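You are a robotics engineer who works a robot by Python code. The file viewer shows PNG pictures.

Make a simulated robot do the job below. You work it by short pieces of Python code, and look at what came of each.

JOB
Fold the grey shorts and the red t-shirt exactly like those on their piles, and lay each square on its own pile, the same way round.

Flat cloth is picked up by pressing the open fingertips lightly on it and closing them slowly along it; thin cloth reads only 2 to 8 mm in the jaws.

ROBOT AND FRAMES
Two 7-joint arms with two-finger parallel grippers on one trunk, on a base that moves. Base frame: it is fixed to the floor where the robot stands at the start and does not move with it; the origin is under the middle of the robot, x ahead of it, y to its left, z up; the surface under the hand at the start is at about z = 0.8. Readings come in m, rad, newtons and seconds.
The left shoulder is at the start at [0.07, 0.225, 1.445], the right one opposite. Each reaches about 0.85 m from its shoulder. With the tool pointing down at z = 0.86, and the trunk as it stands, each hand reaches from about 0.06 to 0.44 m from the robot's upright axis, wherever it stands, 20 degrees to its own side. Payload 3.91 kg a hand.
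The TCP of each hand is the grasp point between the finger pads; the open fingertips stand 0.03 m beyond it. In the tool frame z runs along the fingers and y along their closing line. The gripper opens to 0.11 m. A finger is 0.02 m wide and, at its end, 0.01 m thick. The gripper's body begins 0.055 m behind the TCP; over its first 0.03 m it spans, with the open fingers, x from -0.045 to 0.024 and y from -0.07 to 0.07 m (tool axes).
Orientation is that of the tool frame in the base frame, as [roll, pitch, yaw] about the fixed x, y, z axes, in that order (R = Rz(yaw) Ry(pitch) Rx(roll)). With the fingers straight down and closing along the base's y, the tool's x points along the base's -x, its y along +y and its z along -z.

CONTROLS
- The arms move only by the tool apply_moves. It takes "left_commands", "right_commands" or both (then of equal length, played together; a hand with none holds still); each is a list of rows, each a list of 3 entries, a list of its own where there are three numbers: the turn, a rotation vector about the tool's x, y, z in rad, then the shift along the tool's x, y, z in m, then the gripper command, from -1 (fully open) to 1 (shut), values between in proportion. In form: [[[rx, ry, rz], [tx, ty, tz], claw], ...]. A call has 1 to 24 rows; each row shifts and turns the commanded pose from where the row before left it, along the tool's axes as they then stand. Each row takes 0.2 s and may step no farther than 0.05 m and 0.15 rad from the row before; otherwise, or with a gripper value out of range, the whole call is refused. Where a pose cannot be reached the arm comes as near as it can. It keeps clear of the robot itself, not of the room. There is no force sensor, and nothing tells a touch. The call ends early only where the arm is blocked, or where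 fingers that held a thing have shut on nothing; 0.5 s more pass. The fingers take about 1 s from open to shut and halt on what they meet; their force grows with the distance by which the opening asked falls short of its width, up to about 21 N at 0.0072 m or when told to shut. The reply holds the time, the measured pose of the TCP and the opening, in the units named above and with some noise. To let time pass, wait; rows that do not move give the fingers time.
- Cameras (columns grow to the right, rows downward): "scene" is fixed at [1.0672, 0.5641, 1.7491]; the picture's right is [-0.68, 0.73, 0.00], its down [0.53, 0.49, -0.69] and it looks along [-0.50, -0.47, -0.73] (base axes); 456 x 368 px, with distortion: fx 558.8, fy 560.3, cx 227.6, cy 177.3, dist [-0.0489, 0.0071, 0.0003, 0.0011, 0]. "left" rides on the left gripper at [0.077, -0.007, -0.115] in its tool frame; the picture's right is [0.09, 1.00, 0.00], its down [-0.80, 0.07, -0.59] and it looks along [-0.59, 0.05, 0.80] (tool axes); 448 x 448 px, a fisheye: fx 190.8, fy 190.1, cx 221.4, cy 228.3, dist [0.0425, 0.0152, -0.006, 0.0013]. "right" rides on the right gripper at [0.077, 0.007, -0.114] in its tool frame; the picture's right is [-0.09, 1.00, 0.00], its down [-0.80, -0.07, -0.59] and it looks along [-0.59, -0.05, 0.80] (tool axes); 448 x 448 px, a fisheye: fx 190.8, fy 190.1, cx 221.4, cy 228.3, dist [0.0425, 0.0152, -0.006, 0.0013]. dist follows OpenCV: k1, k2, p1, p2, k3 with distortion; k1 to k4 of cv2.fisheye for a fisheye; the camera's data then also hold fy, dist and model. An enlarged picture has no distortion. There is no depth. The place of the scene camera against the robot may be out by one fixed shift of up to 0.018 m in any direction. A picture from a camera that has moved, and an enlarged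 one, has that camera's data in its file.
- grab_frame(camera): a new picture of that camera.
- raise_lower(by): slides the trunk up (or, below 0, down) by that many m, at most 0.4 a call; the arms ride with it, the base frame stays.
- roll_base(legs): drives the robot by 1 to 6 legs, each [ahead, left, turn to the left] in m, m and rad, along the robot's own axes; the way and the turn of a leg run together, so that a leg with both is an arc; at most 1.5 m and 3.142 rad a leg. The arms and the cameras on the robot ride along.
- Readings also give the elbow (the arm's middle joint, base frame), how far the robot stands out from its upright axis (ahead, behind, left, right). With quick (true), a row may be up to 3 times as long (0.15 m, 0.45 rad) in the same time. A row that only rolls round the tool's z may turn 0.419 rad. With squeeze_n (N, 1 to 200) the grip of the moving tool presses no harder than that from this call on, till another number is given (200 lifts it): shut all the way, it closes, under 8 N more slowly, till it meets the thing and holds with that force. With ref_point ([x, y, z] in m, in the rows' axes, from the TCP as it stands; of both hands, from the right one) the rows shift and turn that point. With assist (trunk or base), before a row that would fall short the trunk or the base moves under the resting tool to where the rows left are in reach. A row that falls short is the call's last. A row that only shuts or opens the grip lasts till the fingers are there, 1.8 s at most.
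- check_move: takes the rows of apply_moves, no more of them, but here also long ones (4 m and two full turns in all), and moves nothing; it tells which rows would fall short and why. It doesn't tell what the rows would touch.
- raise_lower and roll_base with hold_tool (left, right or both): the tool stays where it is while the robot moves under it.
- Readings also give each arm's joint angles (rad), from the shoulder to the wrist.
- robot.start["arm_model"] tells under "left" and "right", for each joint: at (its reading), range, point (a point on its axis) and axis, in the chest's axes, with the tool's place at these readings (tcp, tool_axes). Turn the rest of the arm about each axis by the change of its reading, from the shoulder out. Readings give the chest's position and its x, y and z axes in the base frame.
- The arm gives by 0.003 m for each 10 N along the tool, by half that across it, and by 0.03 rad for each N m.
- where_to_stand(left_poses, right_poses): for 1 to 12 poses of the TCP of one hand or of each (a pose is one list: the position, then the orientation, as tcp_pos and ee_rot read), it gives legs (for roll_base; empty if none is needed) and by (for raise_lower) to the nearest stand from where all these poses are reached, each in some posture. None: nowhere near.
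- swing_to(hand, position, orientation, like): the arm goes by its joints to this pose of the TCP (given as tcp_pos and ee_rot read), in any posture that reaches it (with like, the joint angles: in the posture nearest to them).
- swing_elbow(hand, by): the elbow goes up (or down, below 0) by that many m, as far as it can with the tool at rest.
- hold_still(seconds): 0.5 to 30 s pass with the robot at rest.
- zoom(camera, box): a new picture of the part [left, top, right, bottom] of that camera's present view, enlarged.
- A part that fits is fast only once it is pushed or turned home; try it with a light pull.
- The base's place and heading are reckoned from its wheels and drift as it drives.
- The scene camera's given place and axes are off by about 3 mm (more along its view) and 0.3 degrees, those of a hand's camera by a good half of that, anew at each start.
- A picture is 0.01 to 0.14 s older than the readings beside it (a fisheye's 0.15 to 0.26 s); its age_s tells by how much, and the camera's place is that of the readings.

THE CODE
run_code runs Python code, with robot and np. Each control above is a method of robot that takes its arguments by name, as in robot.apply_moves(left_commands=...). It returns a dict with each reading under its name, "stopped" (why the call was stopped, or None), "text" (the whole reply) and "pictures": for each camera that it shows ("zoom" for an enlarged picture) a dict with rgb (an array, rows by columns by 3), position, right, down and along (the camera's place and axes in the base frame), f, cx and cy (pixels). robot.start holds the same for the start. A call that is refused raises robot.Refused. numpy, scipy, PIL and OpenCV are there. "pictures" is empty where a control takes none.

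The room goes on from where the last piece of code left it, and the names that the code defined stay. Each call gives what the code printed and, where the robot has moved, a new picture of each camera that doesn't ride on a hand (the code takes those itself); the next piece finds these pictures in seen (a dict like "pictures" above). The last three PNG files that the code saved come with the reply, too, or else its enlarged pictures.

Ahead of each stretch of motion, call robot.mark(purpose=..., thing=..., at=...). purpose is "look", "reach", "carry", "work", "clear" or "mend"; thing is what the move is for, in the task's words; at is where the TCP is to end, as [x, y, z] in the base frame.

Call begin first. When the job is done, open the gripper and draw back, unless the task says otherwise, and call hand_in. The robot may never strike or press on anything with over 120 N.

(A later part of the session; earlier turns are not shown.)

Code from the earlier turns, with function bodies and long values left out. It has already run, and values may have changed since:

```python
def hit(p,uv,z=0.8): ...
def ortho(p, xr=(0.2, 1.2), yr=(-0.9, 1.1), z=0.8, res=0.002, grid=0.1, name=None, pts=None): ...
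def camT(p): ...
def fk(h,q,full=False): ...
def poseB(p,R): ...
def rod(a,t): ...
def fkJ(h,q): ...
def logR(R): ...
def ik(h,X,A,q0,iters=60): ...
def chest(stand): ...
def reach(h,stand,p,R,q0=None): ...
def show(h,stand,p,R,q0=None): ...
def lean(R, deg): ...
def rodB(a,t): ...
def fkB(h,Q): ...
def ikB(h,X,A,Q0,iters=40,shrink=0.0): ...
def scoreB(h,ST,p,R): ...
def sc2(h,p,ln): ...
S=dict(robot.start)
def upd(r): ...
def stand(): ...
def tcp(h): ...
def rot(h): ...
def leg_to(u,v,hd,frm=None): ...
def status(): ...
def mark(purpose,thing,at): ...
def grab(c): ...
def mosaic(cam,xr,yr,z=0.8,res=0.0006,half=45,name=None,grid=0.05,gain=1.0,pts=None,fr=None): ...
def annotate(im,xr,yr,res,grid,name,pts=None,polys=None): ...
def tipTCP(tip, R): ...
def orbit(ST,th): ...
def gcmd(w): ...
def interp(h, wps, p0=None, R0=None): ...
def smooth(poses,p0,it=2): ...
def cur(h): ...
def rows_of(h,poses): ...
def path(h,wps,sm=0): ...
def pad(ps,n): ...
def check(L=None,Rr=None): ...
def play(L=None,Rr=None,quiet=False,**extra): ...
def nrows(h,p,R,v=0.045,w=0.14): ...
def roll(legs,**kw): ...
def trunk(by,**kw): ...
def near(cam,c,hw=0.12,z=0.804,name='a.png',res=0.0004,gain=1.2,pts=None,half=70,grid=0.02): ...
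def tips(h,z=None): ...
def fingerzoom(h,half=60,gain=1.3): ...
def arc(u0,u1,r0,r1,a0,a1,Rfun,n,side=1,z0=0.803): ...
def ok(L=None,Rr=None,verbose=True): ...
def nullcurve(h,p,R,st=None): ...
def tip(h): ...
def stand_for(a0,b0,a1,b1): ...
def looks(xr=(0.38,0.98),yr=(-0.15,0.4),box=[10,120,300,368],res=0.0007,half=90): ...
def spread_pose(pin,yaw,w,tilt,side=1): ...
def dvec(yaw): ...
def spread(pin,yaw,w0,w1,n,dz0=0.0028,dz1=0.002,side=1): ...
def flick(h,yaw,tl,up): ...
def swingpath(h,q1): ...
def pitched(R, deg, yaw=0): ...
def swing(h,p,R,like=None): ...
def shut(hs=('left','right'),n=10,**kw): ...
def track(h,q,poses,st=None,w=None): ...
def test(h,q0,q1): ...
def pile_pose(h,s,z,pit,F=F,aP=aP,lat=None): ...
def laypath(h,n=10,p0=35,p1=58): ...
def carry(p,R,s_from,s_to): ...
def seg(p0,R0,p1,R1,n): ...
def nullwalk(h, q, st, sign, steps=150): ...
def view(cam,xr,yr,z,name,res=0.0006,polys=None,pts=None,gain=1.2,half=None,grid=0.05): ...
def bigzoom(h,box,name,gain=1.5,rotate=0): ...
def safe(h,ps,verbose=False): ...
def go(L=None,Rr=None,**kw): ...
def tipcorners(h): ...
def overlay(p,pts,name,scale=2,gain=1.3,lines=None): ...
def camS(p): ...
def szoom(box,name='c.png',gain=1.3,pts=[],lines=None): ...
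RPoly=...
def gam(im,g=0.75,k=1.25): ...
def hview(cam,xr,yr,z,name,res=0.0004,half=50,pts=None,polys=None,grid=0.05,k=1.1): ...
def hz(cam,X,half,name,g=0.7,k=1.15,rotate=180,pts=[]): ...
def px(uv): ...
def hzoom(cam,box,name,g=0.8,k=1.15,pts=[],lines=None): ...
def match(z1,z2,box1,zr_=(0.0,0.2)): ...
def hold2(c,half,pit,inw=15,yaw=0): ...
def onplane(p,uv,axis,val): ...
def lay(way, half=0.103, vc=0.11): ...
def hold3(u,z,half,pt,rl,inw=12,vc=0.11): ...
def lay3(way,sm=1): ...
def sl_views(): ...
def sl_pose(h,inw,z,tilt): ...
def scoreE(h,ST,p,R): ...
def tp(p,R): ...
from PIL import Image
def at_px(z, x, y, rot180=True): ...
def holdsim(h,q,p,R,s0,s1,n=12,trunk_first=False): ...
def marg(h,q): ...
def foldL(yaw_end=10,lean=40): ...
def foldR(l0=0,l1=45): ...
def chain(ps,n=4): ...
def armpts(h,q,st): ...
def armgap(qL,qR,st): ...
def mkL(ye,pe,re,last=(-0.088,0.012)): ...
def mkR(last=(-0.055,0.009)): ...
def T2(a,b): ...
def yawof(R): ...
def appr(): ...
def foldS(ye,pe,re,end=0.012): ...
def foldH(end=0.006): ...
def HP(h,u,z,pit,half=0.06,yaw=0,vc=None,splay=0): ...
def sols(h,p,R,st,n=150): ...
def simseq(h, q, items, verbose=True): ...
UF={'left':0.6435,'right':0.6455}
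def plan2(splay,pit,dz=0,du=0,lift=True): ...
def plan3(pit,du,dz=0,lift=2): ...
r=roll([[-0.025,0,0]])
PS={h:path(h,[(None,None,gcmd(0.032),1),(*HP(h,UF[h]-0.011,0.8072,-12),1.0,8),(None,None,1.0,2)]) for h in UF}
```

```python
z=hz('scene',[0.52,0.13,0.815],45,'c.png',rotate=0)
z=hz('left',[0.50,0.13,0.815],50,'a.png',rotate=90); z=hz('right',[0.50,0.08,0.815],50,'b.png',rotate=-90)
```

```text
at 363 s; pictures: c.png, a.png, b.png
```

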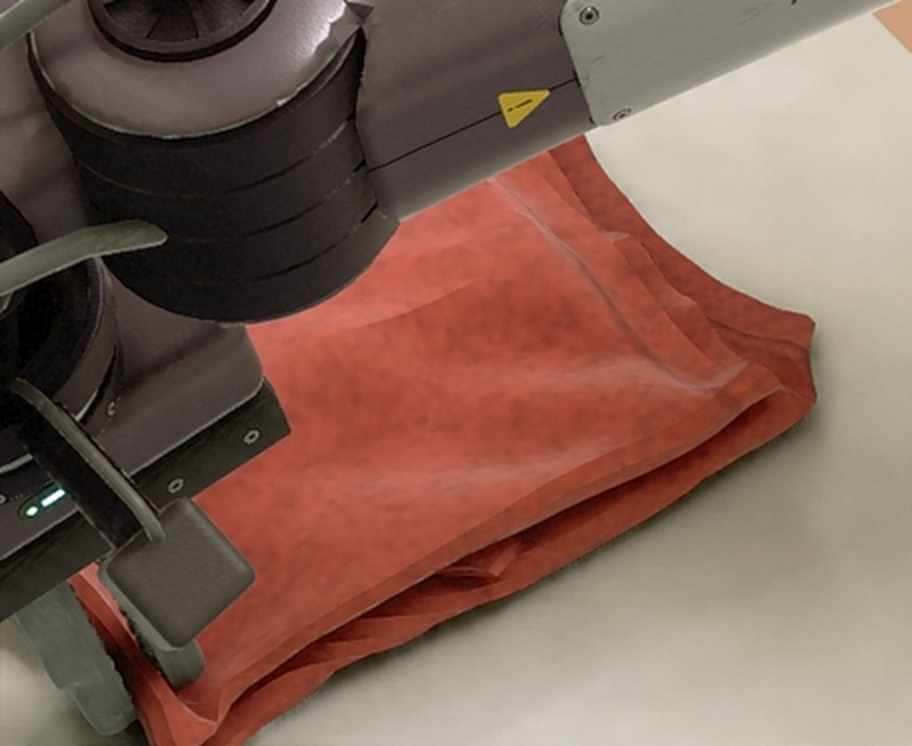

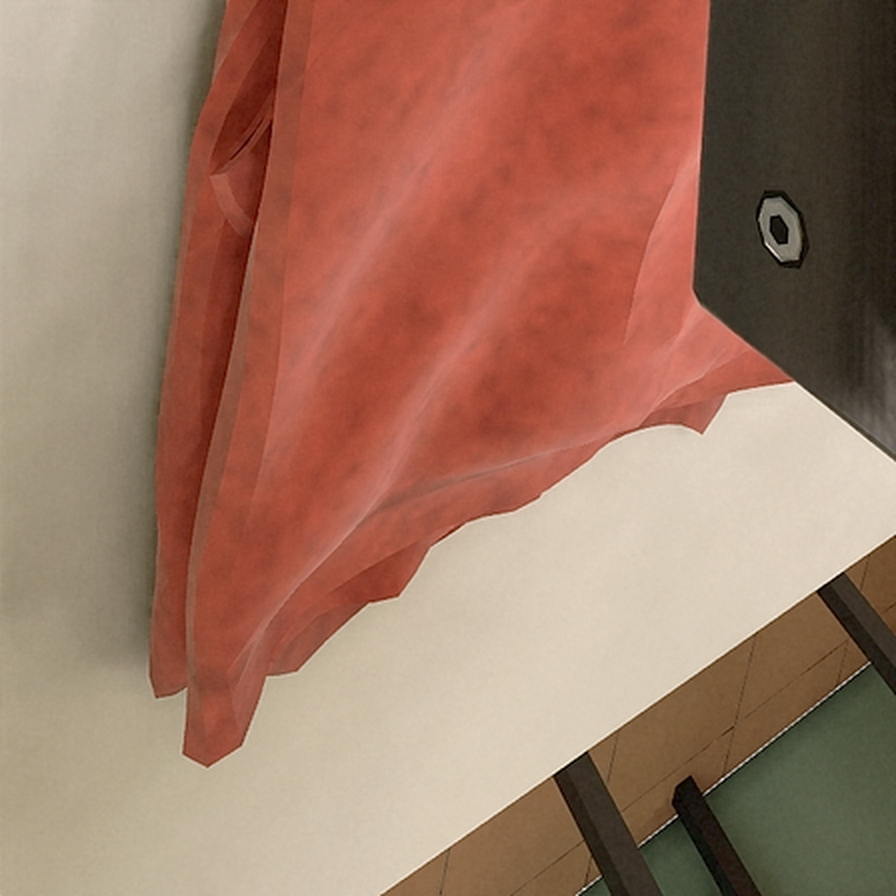

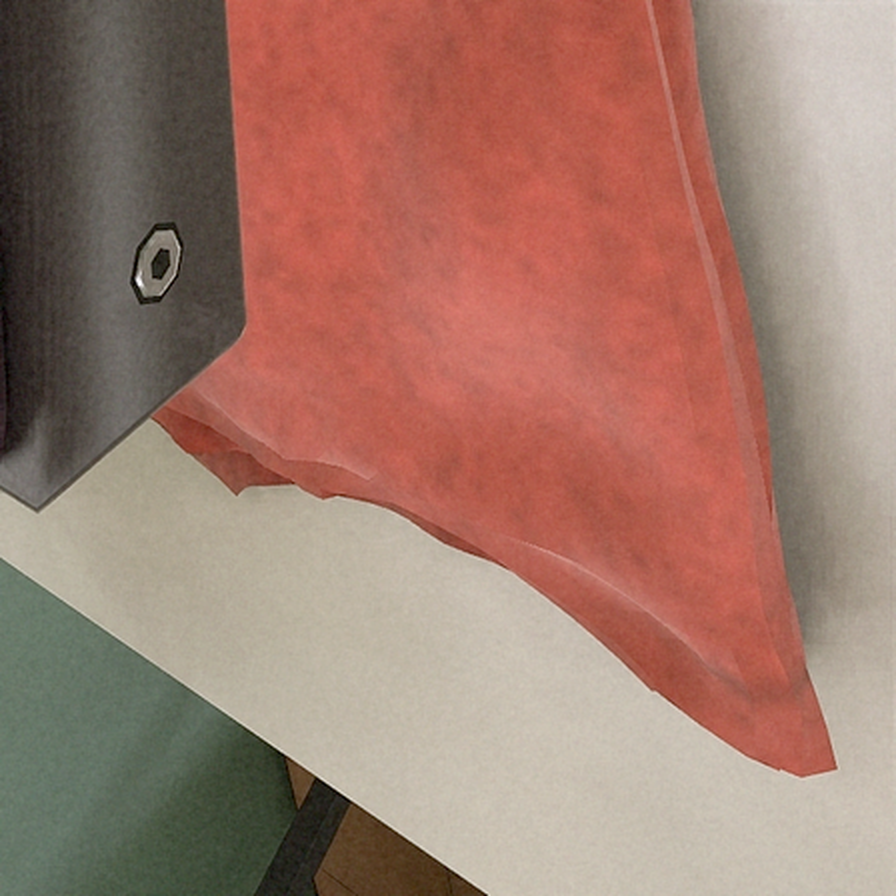

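```python
PS={h:path(h,[(*HP(h,0.632,0.85,0),None,3),(*HP(h,0.612,0.905,11),None,3),(*HP(h,0.57,0.96,23),None,3),(*HP(h,0.53,1.04,38),None,4),(*HP(h,0.53,1.10,46),None,3)],1) for h in UF}
mark('carry','red t-shirt',[0.66,-0.44,0.88])
go(PS['left'],PS['right']); status(); print(tip('left'),tip('right'), S['stands out'])
z=hz('scene',[0.53,0.11,0.98],75,'c.png',rotate=0)
Image.fromarray(np.hstack([gam(grab('left')['rgb'],0.8,1.1),gam(grab('right')['rgb'],0.8,1.1)])).rotate(180).resize((1792,896),Image.LANCZOS).save('h.png')
```

```text
left 16 rows; max turn 0.070 step 0.024
right 16 rows; max turn 0.070 step 0.024
every row is in reach
left off [ 0.002  0.    -0.   ] ang 0.005 open 0.0068
right off [ 0.001  0.    -0.   ] ang 0.005 open 0.0073
t 367.0 stand [ 0.087  0.106 -0.194  1.33 ]
  left [0.51  0.164 1.121] z [ 0.72 -0.   -0.7 ] y [ 0.7  -0.    0.72] open 0.0068 q [ 0.54  0.61 -1.08  2.41  0.2  -1.75 -0.59] elb [0.3  0.49 1.12]
  right [0.51  0.044 1.121] z [ 0.72  0.   -0.7 ] y [-0.7  -0.   -0.72] open 0.0073 q [ 0.46  0.58 -0.98  2.42  0.04 -1.75 -0.53] elb [ 0.29 -0.27  1.1 ]
[0.531 0.164 1.1  ] [0.531 0.044 1.1  ] [0.45, 0.26, 0.46, 0.45]
at 368 s; pictures: scene, c.png, h.png
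```

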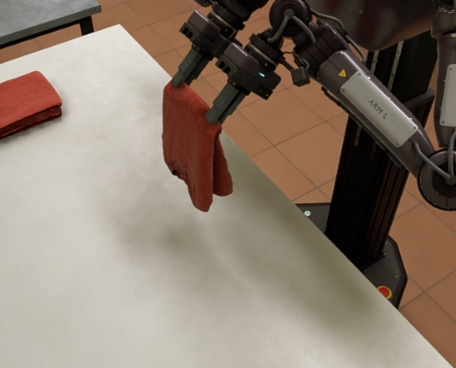

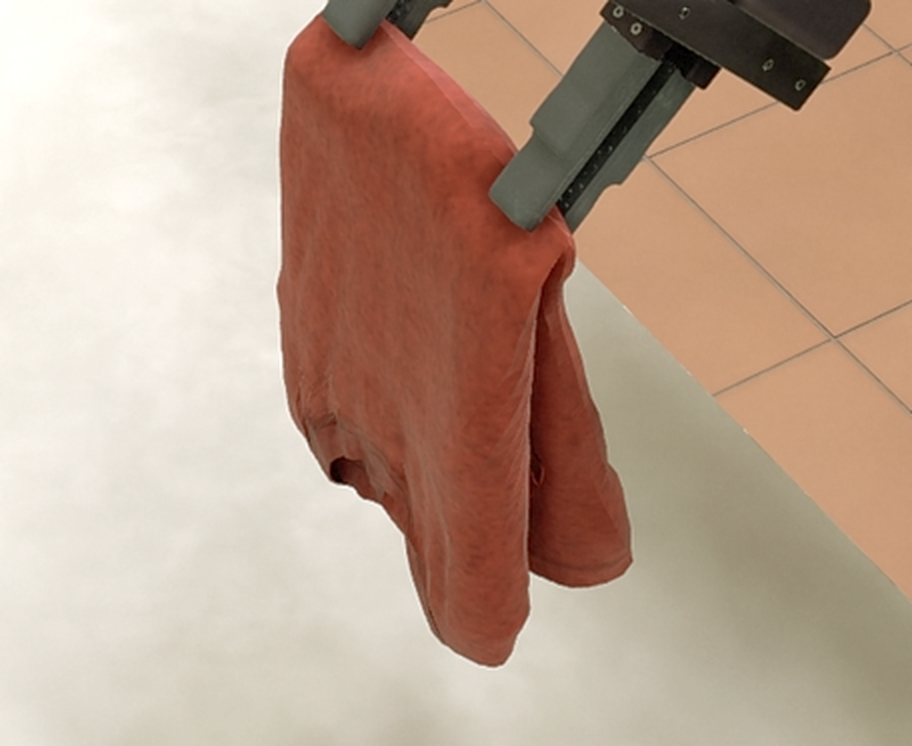

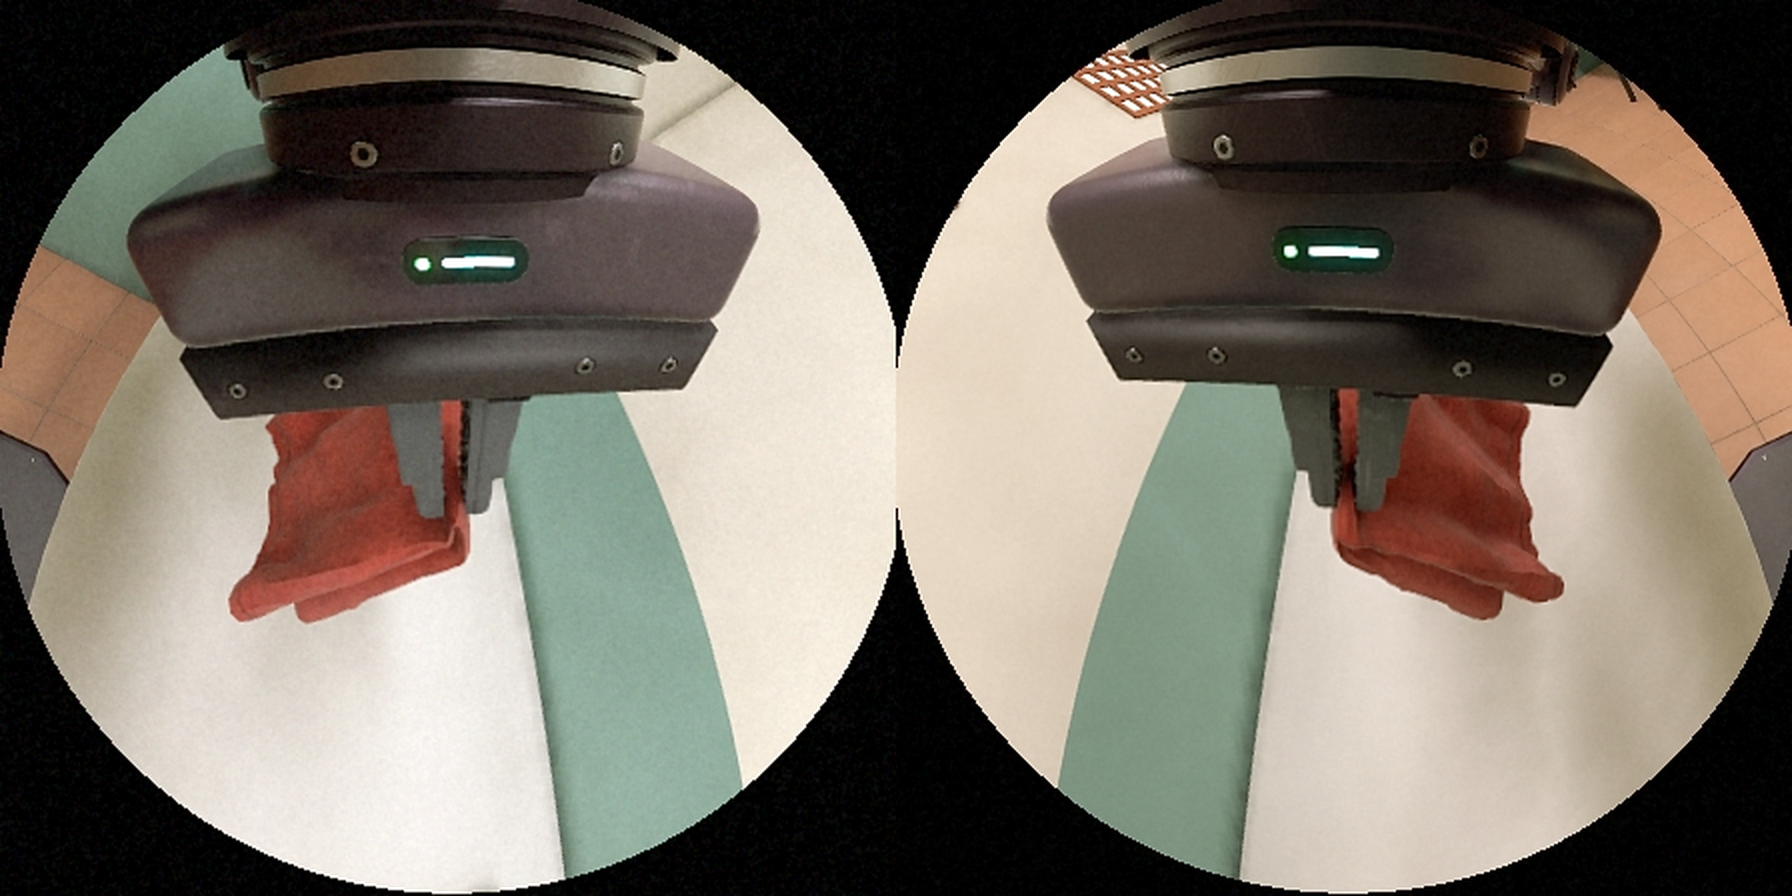

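```python
pl=camT(grab('left')); pr=camT(grab('right')); ps=camS(grab('scene'))
ims=[]
for p in (pl,pr,ps):
    ims.append(gam(ortho(p,(-0.25,0.6),(-0.35,0.55),0.25,0.002),0.7,1.2))
annotate(ims[0],(-0.25,0.6),(-0.35,0.55),0.002,0.1,'t1.png'); annotate(ims[1],(-0.25,0.6),(-0.35,0.55),0.002,0.1,'t2.png'); annotate(ims[2],(-0.25,0.6),(-0.35,0.55),0.002,0.1,'t3.png')
Image.fromarray(np.hstack([np.array(Image.open(f't{i}.png').convert('RGB')) for i in (1,2,3)])).save('base.png')
za=hz('left',[0.5,0.18,0.92],60,'a.png'); zb=hz('scene',[0.53,0.11,0.98],75,'c.png',rotate=0)
for nm,(x,y) in dict(other_leg_top=(258,60),other_corner=(303,18),leg2_foot=(955,145)).items():
    print(nm,[hit(ps,(x/3,y/3),z) for z in (0.0,0.76)])
```

```text
other_leg_top [array([-0.007, -2.098,  0.   ]), array([ 0.396, -0.837,  0.76 ])]
other_corner [array([-0.148, -2.196,  0.   ]), array([ 0.317, -0.892,  0.76 ])]
leg2_foot [array([-0.953, -1.108,  0.   ]), array([-0.137, -0.278,  0.76 ])]
at 368 s; pictures: base.png, a.png, c.png
```

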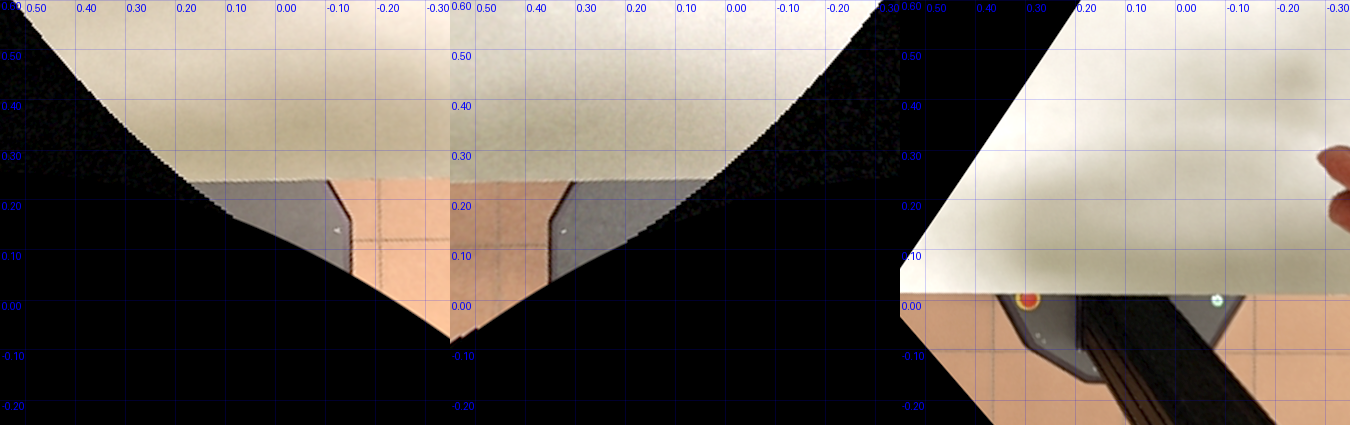

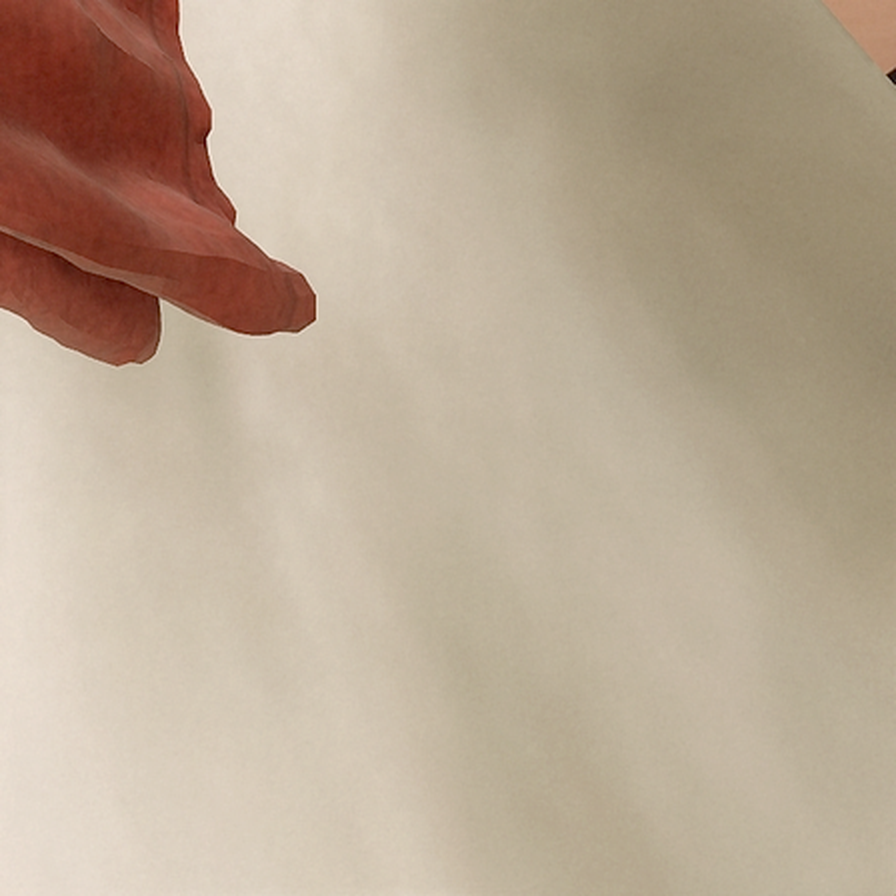

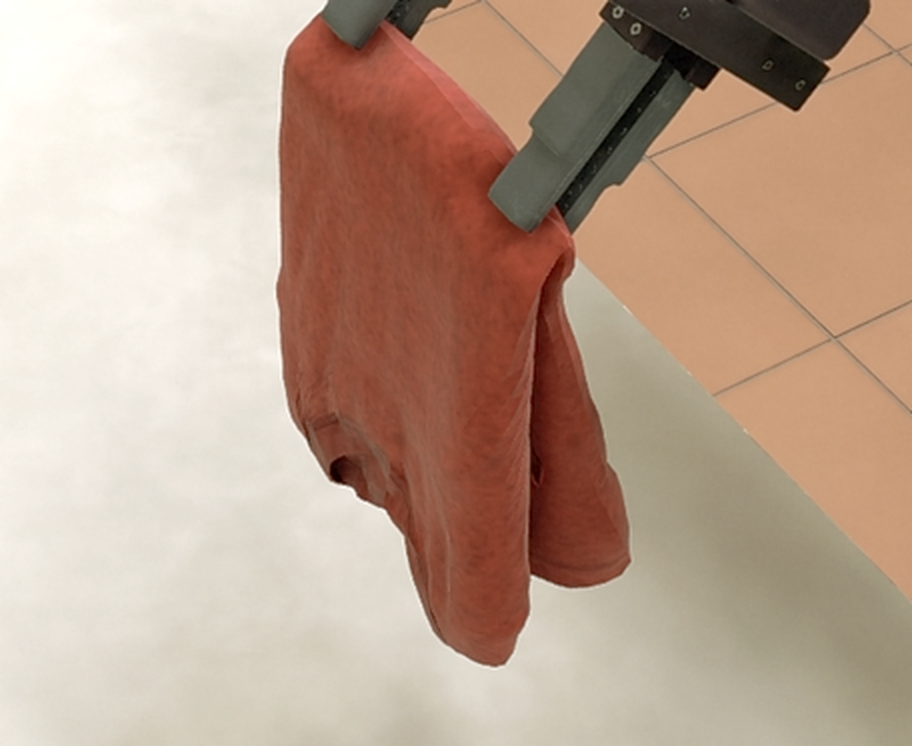

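```python
for nm,a,b in [('hem corner',(316,305),(631,560)),('shoulder',(135,362),(500,665))]: print(nm,T2(a,b))
FR_=np.array([0.6535,-0.442]); aR=3.0
def RP(h,s,z,pit,F=None,a=None,lat=0.0):
    return pile_pose(h,s,z,pit,FR_ if F is None else F,aR if a is None else a,{'left':0.06+lat,'right':-0.06+lat})
LAY=[(0.27,1.06,60),(0.265,1.012,62),(0.215,1.003,62),(0.15,0.945,62),(0.085,0.888,60),(0.05,0.872,58),(0.014,0.868,56)]
s0=stand()
for st in ([0.10,-0.44,3,1.33],[0.11,-0.43,0,1.33]):
    PS={h:path(h,[(*carry(*RP(h,*w),np.array(st),s0),None,n) for w,n in zip(LAY,(10,2,2,2,2,2,2))]) for h in UF}
    print(st); ok(PS['left'],PS['right'])
    for h in UF:
        o=track(h,S[h+'_joint angles'],[carry(p,R,s0,np.array(st)) for p,R,g in PS[h]],np.array(st)); print(h,min(x[1][1] for x in o),min(x[1][2] for x in o))
```

```text
hem corner (array([0.496, 0.177, 0.914]), array([0.004, 0.004]))
shoulder (array([0.563, 0.186, 0.9  ]), array([0.002, 0.002]))
[0.1, -0.44, 3, 1.33]
left 22 rows; max turn 0.024 step 0.044
right 22 rows; max turn 0.024 step 0.044
every row is in reach
left -0.2246682544975344 1.0628499749935418
right -0.7958878000710183 1.0681642658247545
[0.11, -0.43, 0, 1.33]
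left 22 rows; max turn 0.025 step 0.044
right 22 rows; max turn 0.025 step 0.044
every row is in reach
left -0.2017980699109372 1.0662573934403923
right -0.7948758701407368 1.0685264379819017
at 368 s; pictures: scene
```

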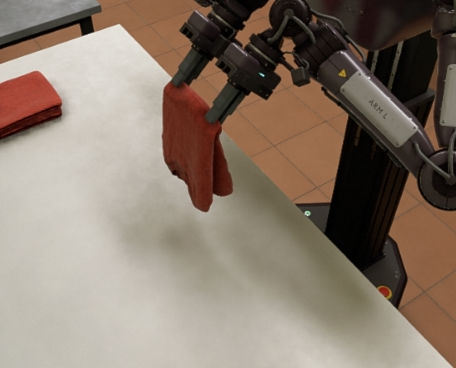

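```python
r=roll([leg_to(0.10,-0.43,2.5)]); print(r['stopped']); status(); print(tip('left'),tip('right'))
view('left',(0.58,0.95),(-0.62,-0.27),0.84,'a.png',res=0.0005,polys=[RPoly],half=50)
view('right',(0.58,0.95),(-0.62,-0.27),0.84,'b.png',res=0.0005,polys=[RPoly],half=50)
Image.fromarray(np.hstack([gam(grab('left')['rgb'],0.8,1.1),gam(grab('right')['rgb'],0.8,1.1)])).rotate(180).resize((1792,896),Image.LANCZOS).save('h.png')
```

```text
None
t 371.6 stand [ 0.104 -0.436  3.187  1.33 ]
  left [ 0.522 -0.352  1.12 ] z [ 0.72  0.04 -0.7 ] y [0.7  0.03 0.72] open 0.0068 q [ 0.55  0.61 -1.09  2.41  0.19 -1.76 -0.58] elb [ 0.29 -0.04  1.12]
  right [ 0.528 -0.472  1.12 ] z [ 0.72  0.04 -0.7 ] y [-0.7  -0.04 -0.72] open 0.0073 q [ 0.46  0.58 -0.98  2.42  0.04 -1.75 -0.53] elb [ 0.32 -0.8   1.1 ]
[ 0.543 -0.351  1.099] [ 0.55  -0.471  1.099]
at 375 s; pictures: scene, a.png, b.png, h.png
```

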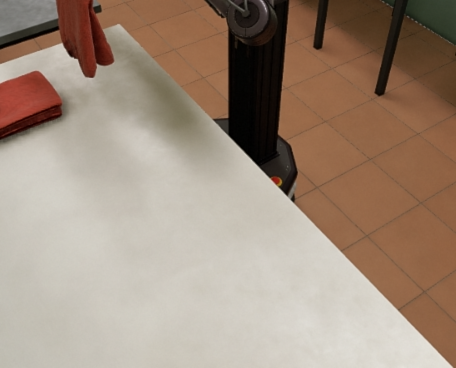

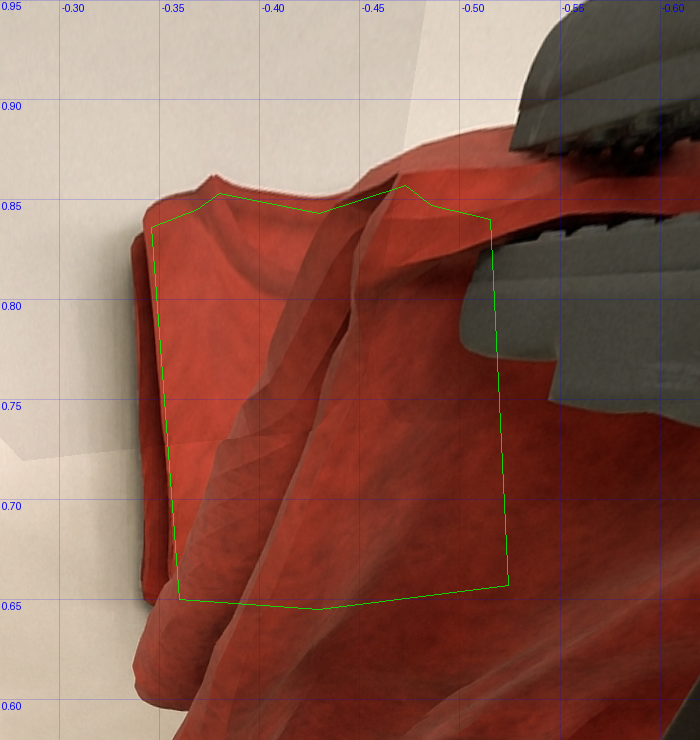

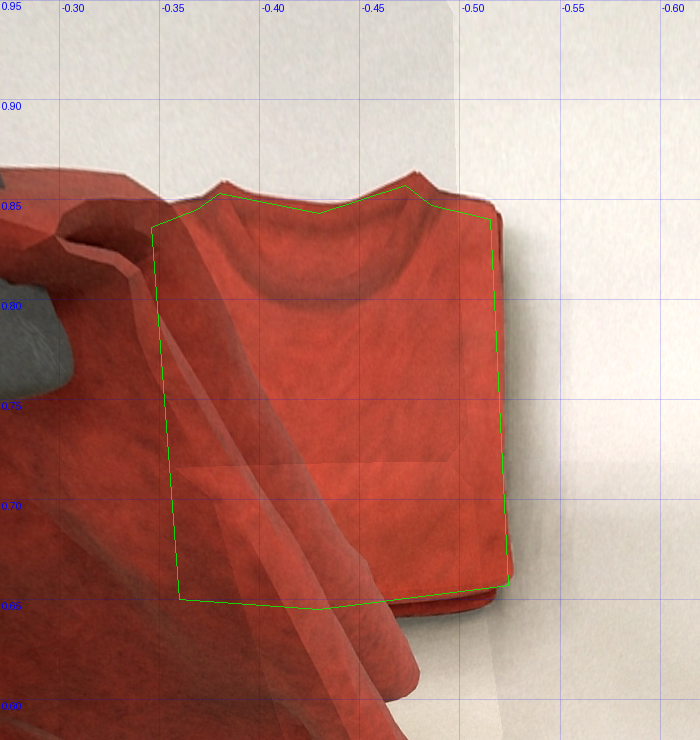

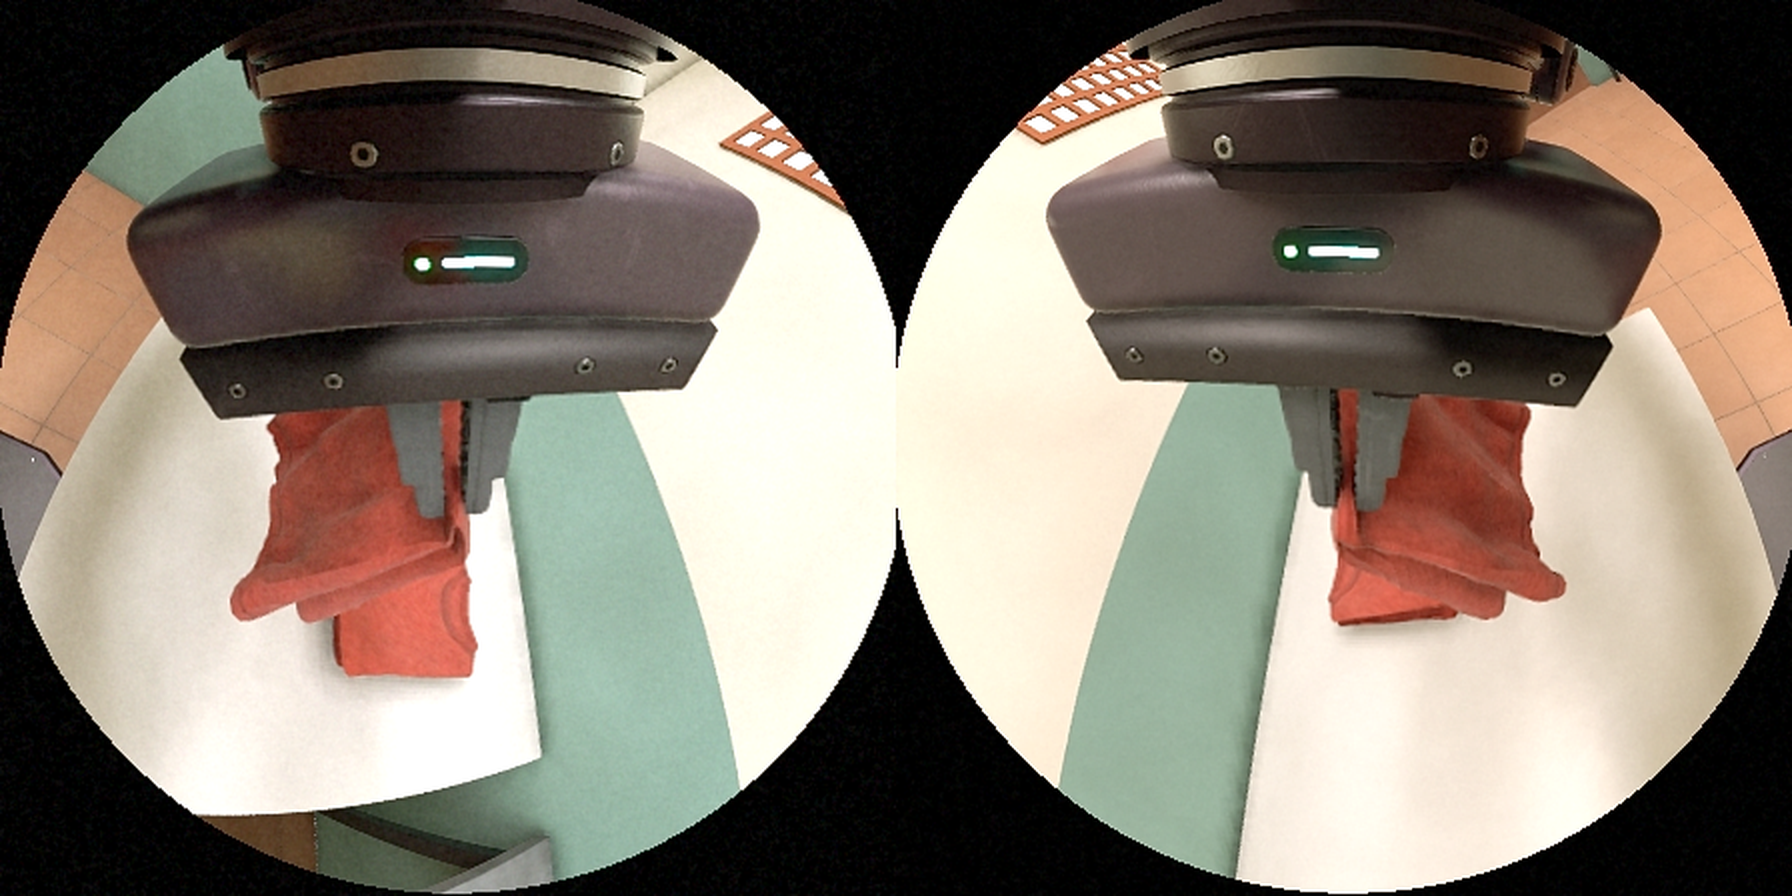

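```python
FR_=np.array([0.654,-0.440])
PS={h:path(h,[(*RP(h,0.08,1.10,55),None,6),(*RP(h,0.22,1.09,62),None,5),(*RP(h,0.262,1.06,64),None,3),(*RP(h,0.265,1.02,64),None,3)],2) for h in UF}
mark('carry','red t-shirt',RP('left',0.014,0.868,56)[0])
go(PS['left'],PS['right']); status(); print(tip('left'),tip('right'))
za=hz('left',[0.87,-0.38,0.87],75,'a.png',rotate=0); zb=hz('right',[0.87,-0.48,0.87],75,'b.png',rotate=0)
view('right',(0.58,0.95),(-0.62,-0.27),0.84,'r.png',res=0.0005,polys=[RPoly],half=50)
```

```text
left 17 rows; max turn 0.027 step 0.031
right 17 rows; max turn 0.027 step 0.031
every row is in reach
left off [-0.001  0.001  0.   ] ang 0.005 open 0.0065
right off [0.    0.001 0.   ] ang 0.004 open 0.007
t 379.4 stand [ 0.104 -0.436  3.187  1.33 ]
  left [ 0.888 -0.367  1.034] z [ 0.9   0.05 -0.44] y [0.44 0.02 0.9 ] open 0.0065 q [ 0.9   0.06 -1.    0.9   0.2  -0.71 -0.71] elb [ 0.41 -0.19  1.15]
  right [ 0.895 -0.486  1.034] z [ 0.9   0.05 -0.44] y [-0.44 -0.02 -0.9 ] open 0.007 q [ 0.8   0.2  -0.83  1.04  0.14 -0.69 -0.81] elb [ 0.41 -0.69  1.13]
[ 0.915 -0.365  1.02 ] [ 0.922 -0.485  1.02 ]
at 380 s; pictures: scene, a.png, b.png, r.png
```

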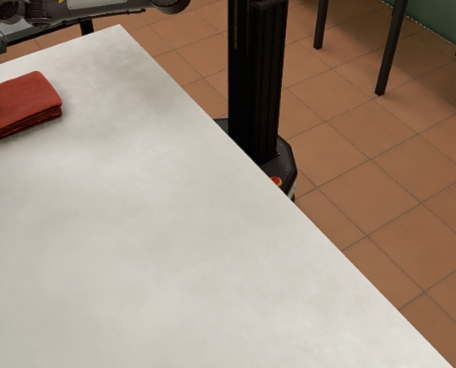

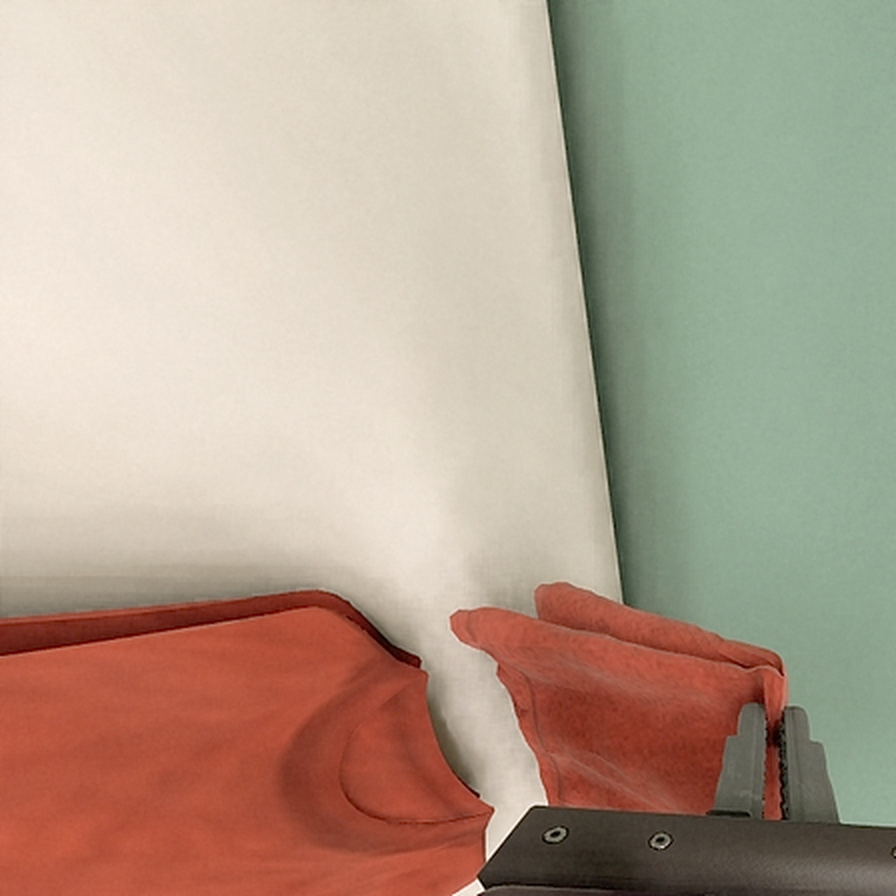

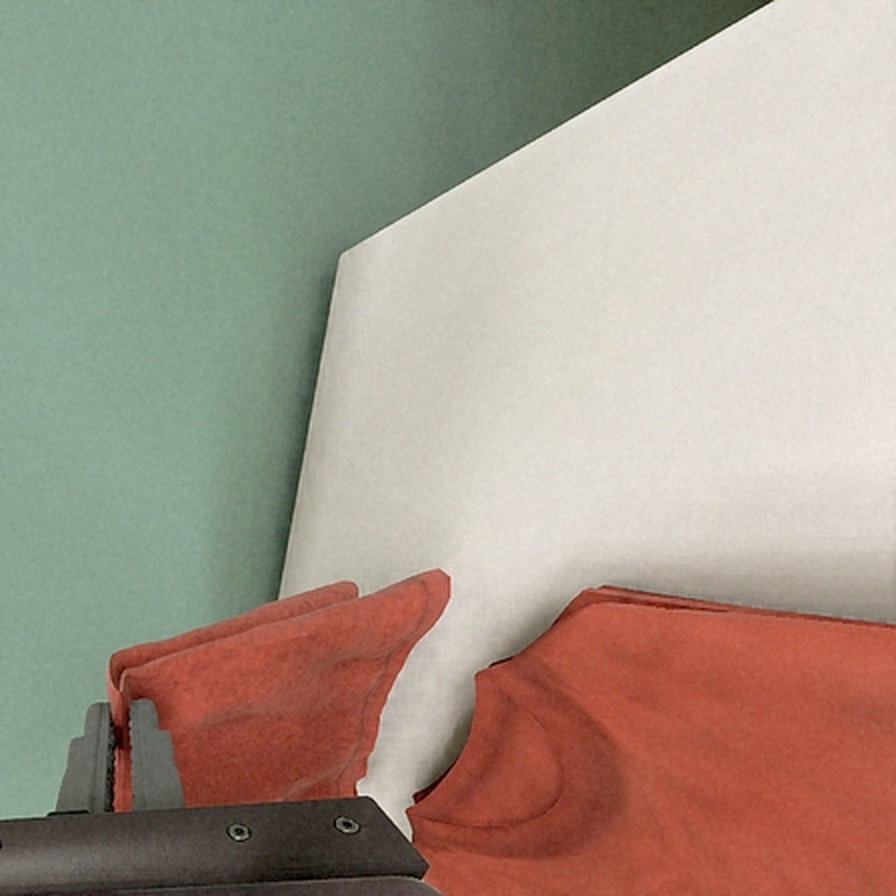

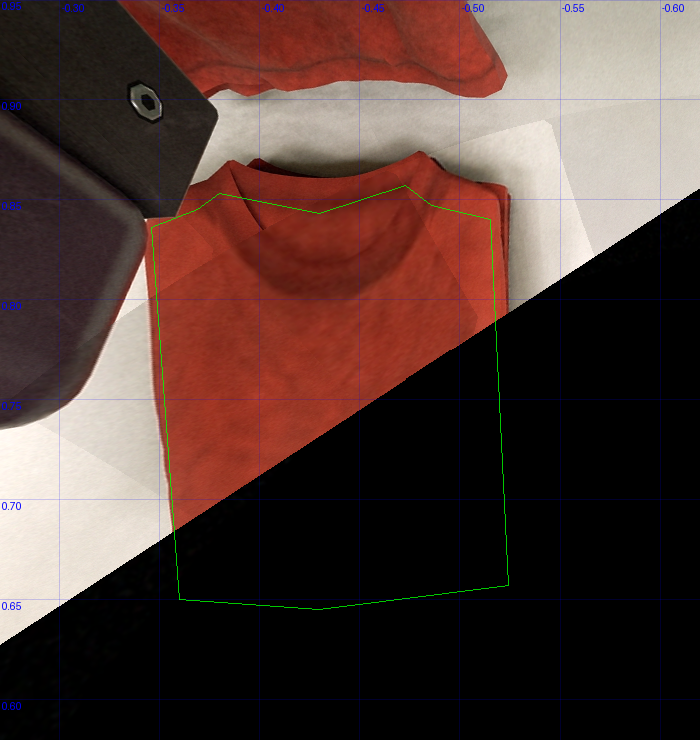

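```python
FR_=np.array([0.655,-0.4415])
PS={h:path(h,[(*RP(h,0.245,1.0,64),None,2),(*RP(h,0.20,0.992,64),None,3),(*RP(h,0.155,0.955,63),None,4)],1) for h in UF}
go(PS['left'],PS['right']); status(); print(tip('left'),tip('right'))
za=hz('left',[0.85,-0.38,0.87],60,'a.png',rotate=0); zb=hz('right',[0.85,-0.48,0.87],60,'b.png',rotate=0)
```

```text
left 9 rows; max turn 0.004 step 0.015
right 9 rows; max turn 0.004 step 0.015
every row is in reach
left off [-0.001  0.     0.   ] ang 0.002 open 0.0065
right off [0. 0. 0.] ang 0.003 open 0.007
t 382.2 stand [ 0.104 -0.436  3.187  1.33 ]
  left [ 0.779 -0.375  0.969] z [ 0.89  0.05 -0.45] y [0.45 0.02 0.89] open 0.0065 q [ 0.68  0.24 -1.18  1.28  0.46 -0.83 -0.76] elb [ 0.35 -0.14  1.1 ]
  right [ 0.786 -0.494  0.969] z [ 0.89  0.05 -0.46] y [-0.46 -0.02 -0.89] open 0.007 q [ 0.54  0.38 -0.96  1.41  0.37 -0.76 -0.84] elb [ 0.35 -0.74  1.09]
[ 0.806 -0.373  0.955] [ 0.813 -0.493  0.955]
at 382 s; pictures: scene, a.png, b.png
```

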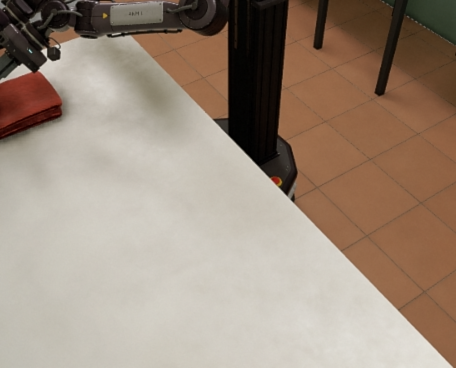

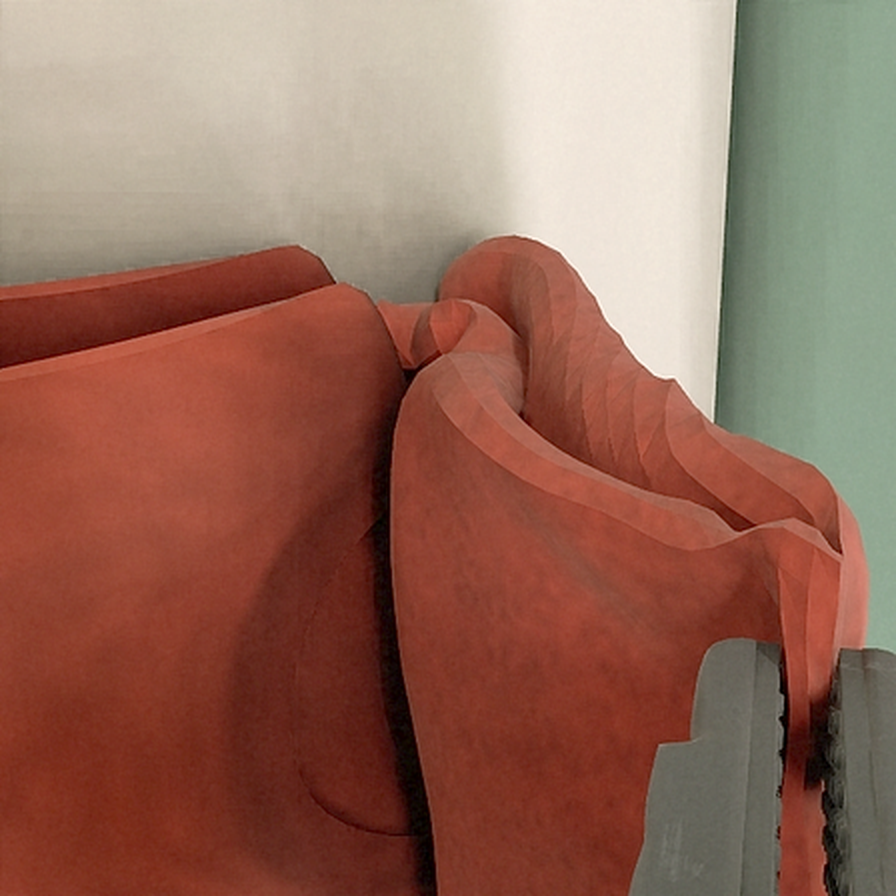

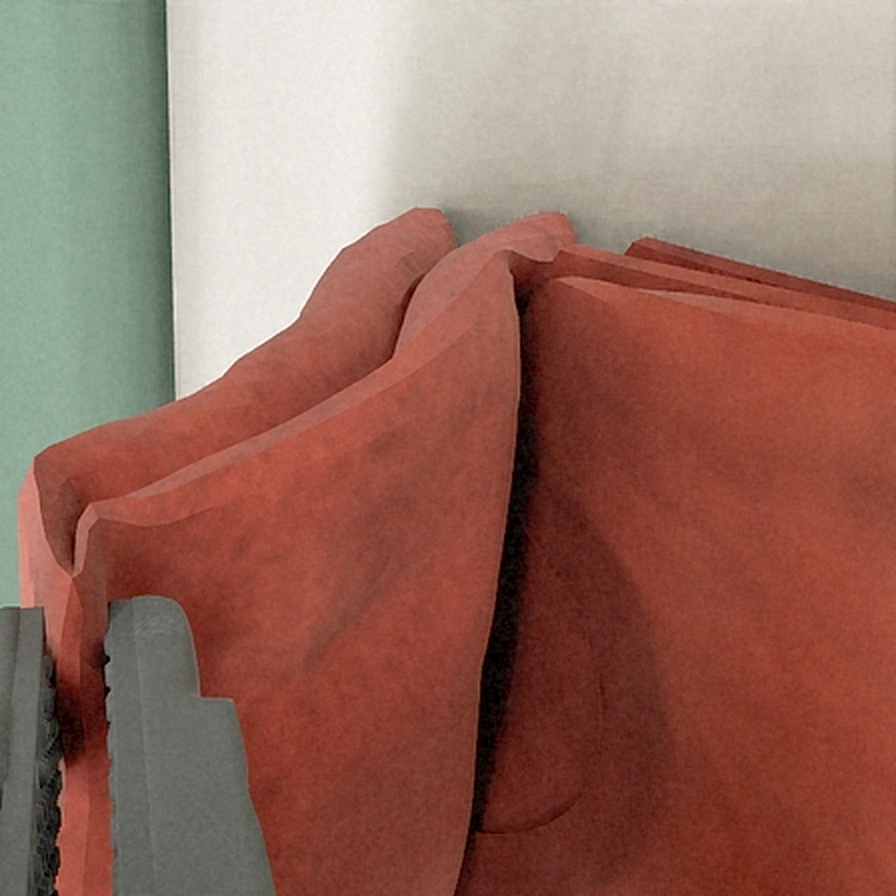

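```python
PS={h:path(h,[(*RP(h,0.11,0.952,63),None,5)],0) for h in UF}
go(PS['left'],PS['right']); status(); print(tip('left'),tip('right'))
za=hz('left',[0.84,-0.38,0.86],55,'a.png',rotate=0); zb=hz('right',[0.84,-0.48,0.86],55,'b.png',rotate=0)
```

```text
left 5 rows; max turn 0.000 step 0.009
right 5 rows; max turn 0.000 step 0.009
every row is in reach
left off [ 0.    -0.001  0.001] ang 0.002 open 0.0065
right off [0.001 0.    0.   ] ang 0.003 open 0.007
t 384.5 stand [ 0.104 -0.436  3.187  1.33 ]
  left [ 0.735 -0.378  0.966] z [ 0.89  0.05 -0.45] y [0.45 0.02 0.89] open 0.0065 q [ 0.63  0.31 -1.26  1.43  0.59 -0.9  -0.81] elb [ 0.34 -0.12  1.1 ]
  right [ 0.742 -0.497  0.966] z [ 0.89  0.05 -0.46] y [-0.46 -0.02 -0.89] open 0.007 q [ 0.46  0.45 -1.02  1.56  0.49 -0.8  -0.88] elb [ 0.33 -0.76  1.09]
[ 0.762 -0.376  0.953] [ 0.769 -0.495  0.952]
at 386 s; pictures: scene, a.png, b.png
```

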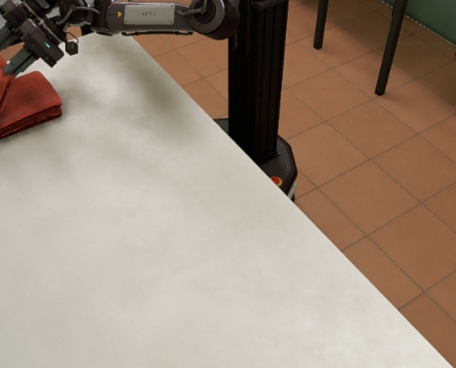

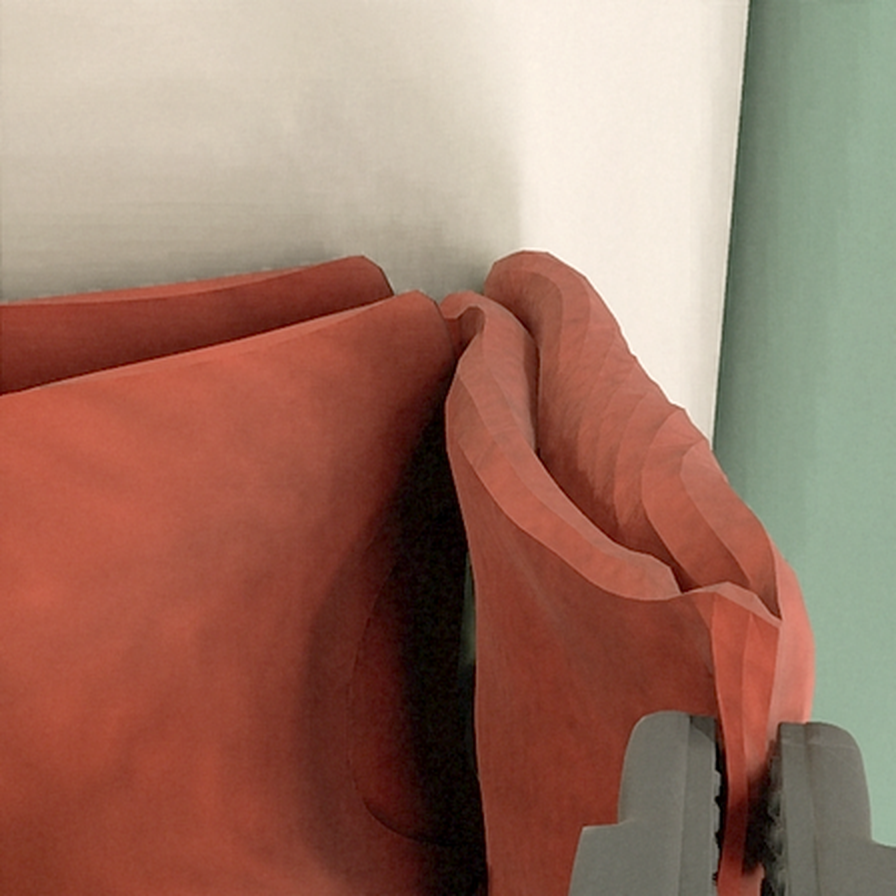

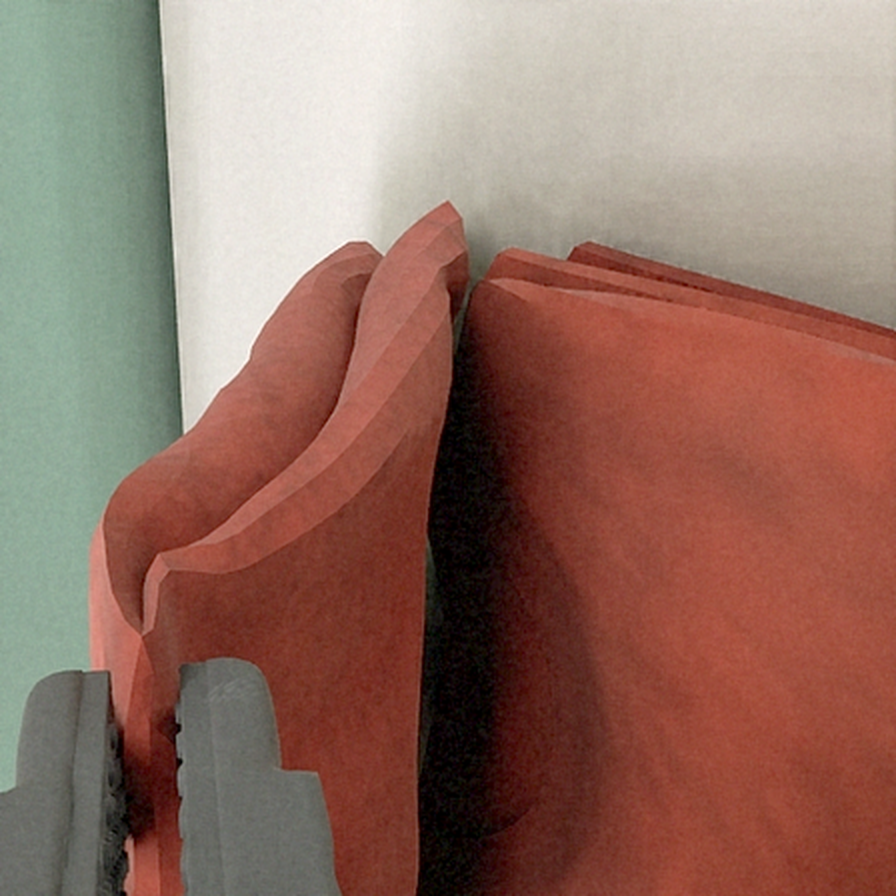

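```python
PS={h:path(h,[(*RP(h,0.075,0.928,62),None,3),(*RP(h,0.048,0.898,61),None,3),(*RP(h,0.032,0.878,60),None,3)],1) for h in UF}
go(PS['left'],PS['right']); status(); print(tip('left'),tip('right'))
za=hz('left',[0.80,-0.38,0.86],55,'a.png',rotate=0); zb=hz('right',[0.80,-0.48,0.86],55,'b.png',rotate=0)
z=szoom([0,50,90,150],'c.png')
```

```text
left 9 rows; max turn 0.006 step 0.014
right 9 rows; max turn 0.006 step 0.014
every row is in reach
left off [-0.    -0.     0.001] ang 0.005 open 0.0062
right off [-0.    -0.     0.001] ang 0.005 open 0.007
t 389.0 stand [ 0.104 -0.436  3.187  1.33 ]
  left [ 0.658 -0.381  0.894] z [ 0.87  0.04 -0.5 ] y [0.5  0.02 0.87] open 0.0062 q [ 0.51  0.34 -1.41  1.46  0.78 -0.86 -0.83] elb [ 0.3  -0.12  1.08]
  right [ 0.664 -0.501  0.894] z [ 0.86  0.05 -0.5 ] y [-0.5  -0.03 -0.86] open 0.007 q [ 0.32  0.49 -1.14  1.6   0.67 -0.74 -0.92] elb [ 0.29 -0.78  1.07]
[ 0.684 -0.38   0.879] [ 0.69  -0.5    0.879]
at 389 s; pictures: scene, a.png, b.png, c.png
```

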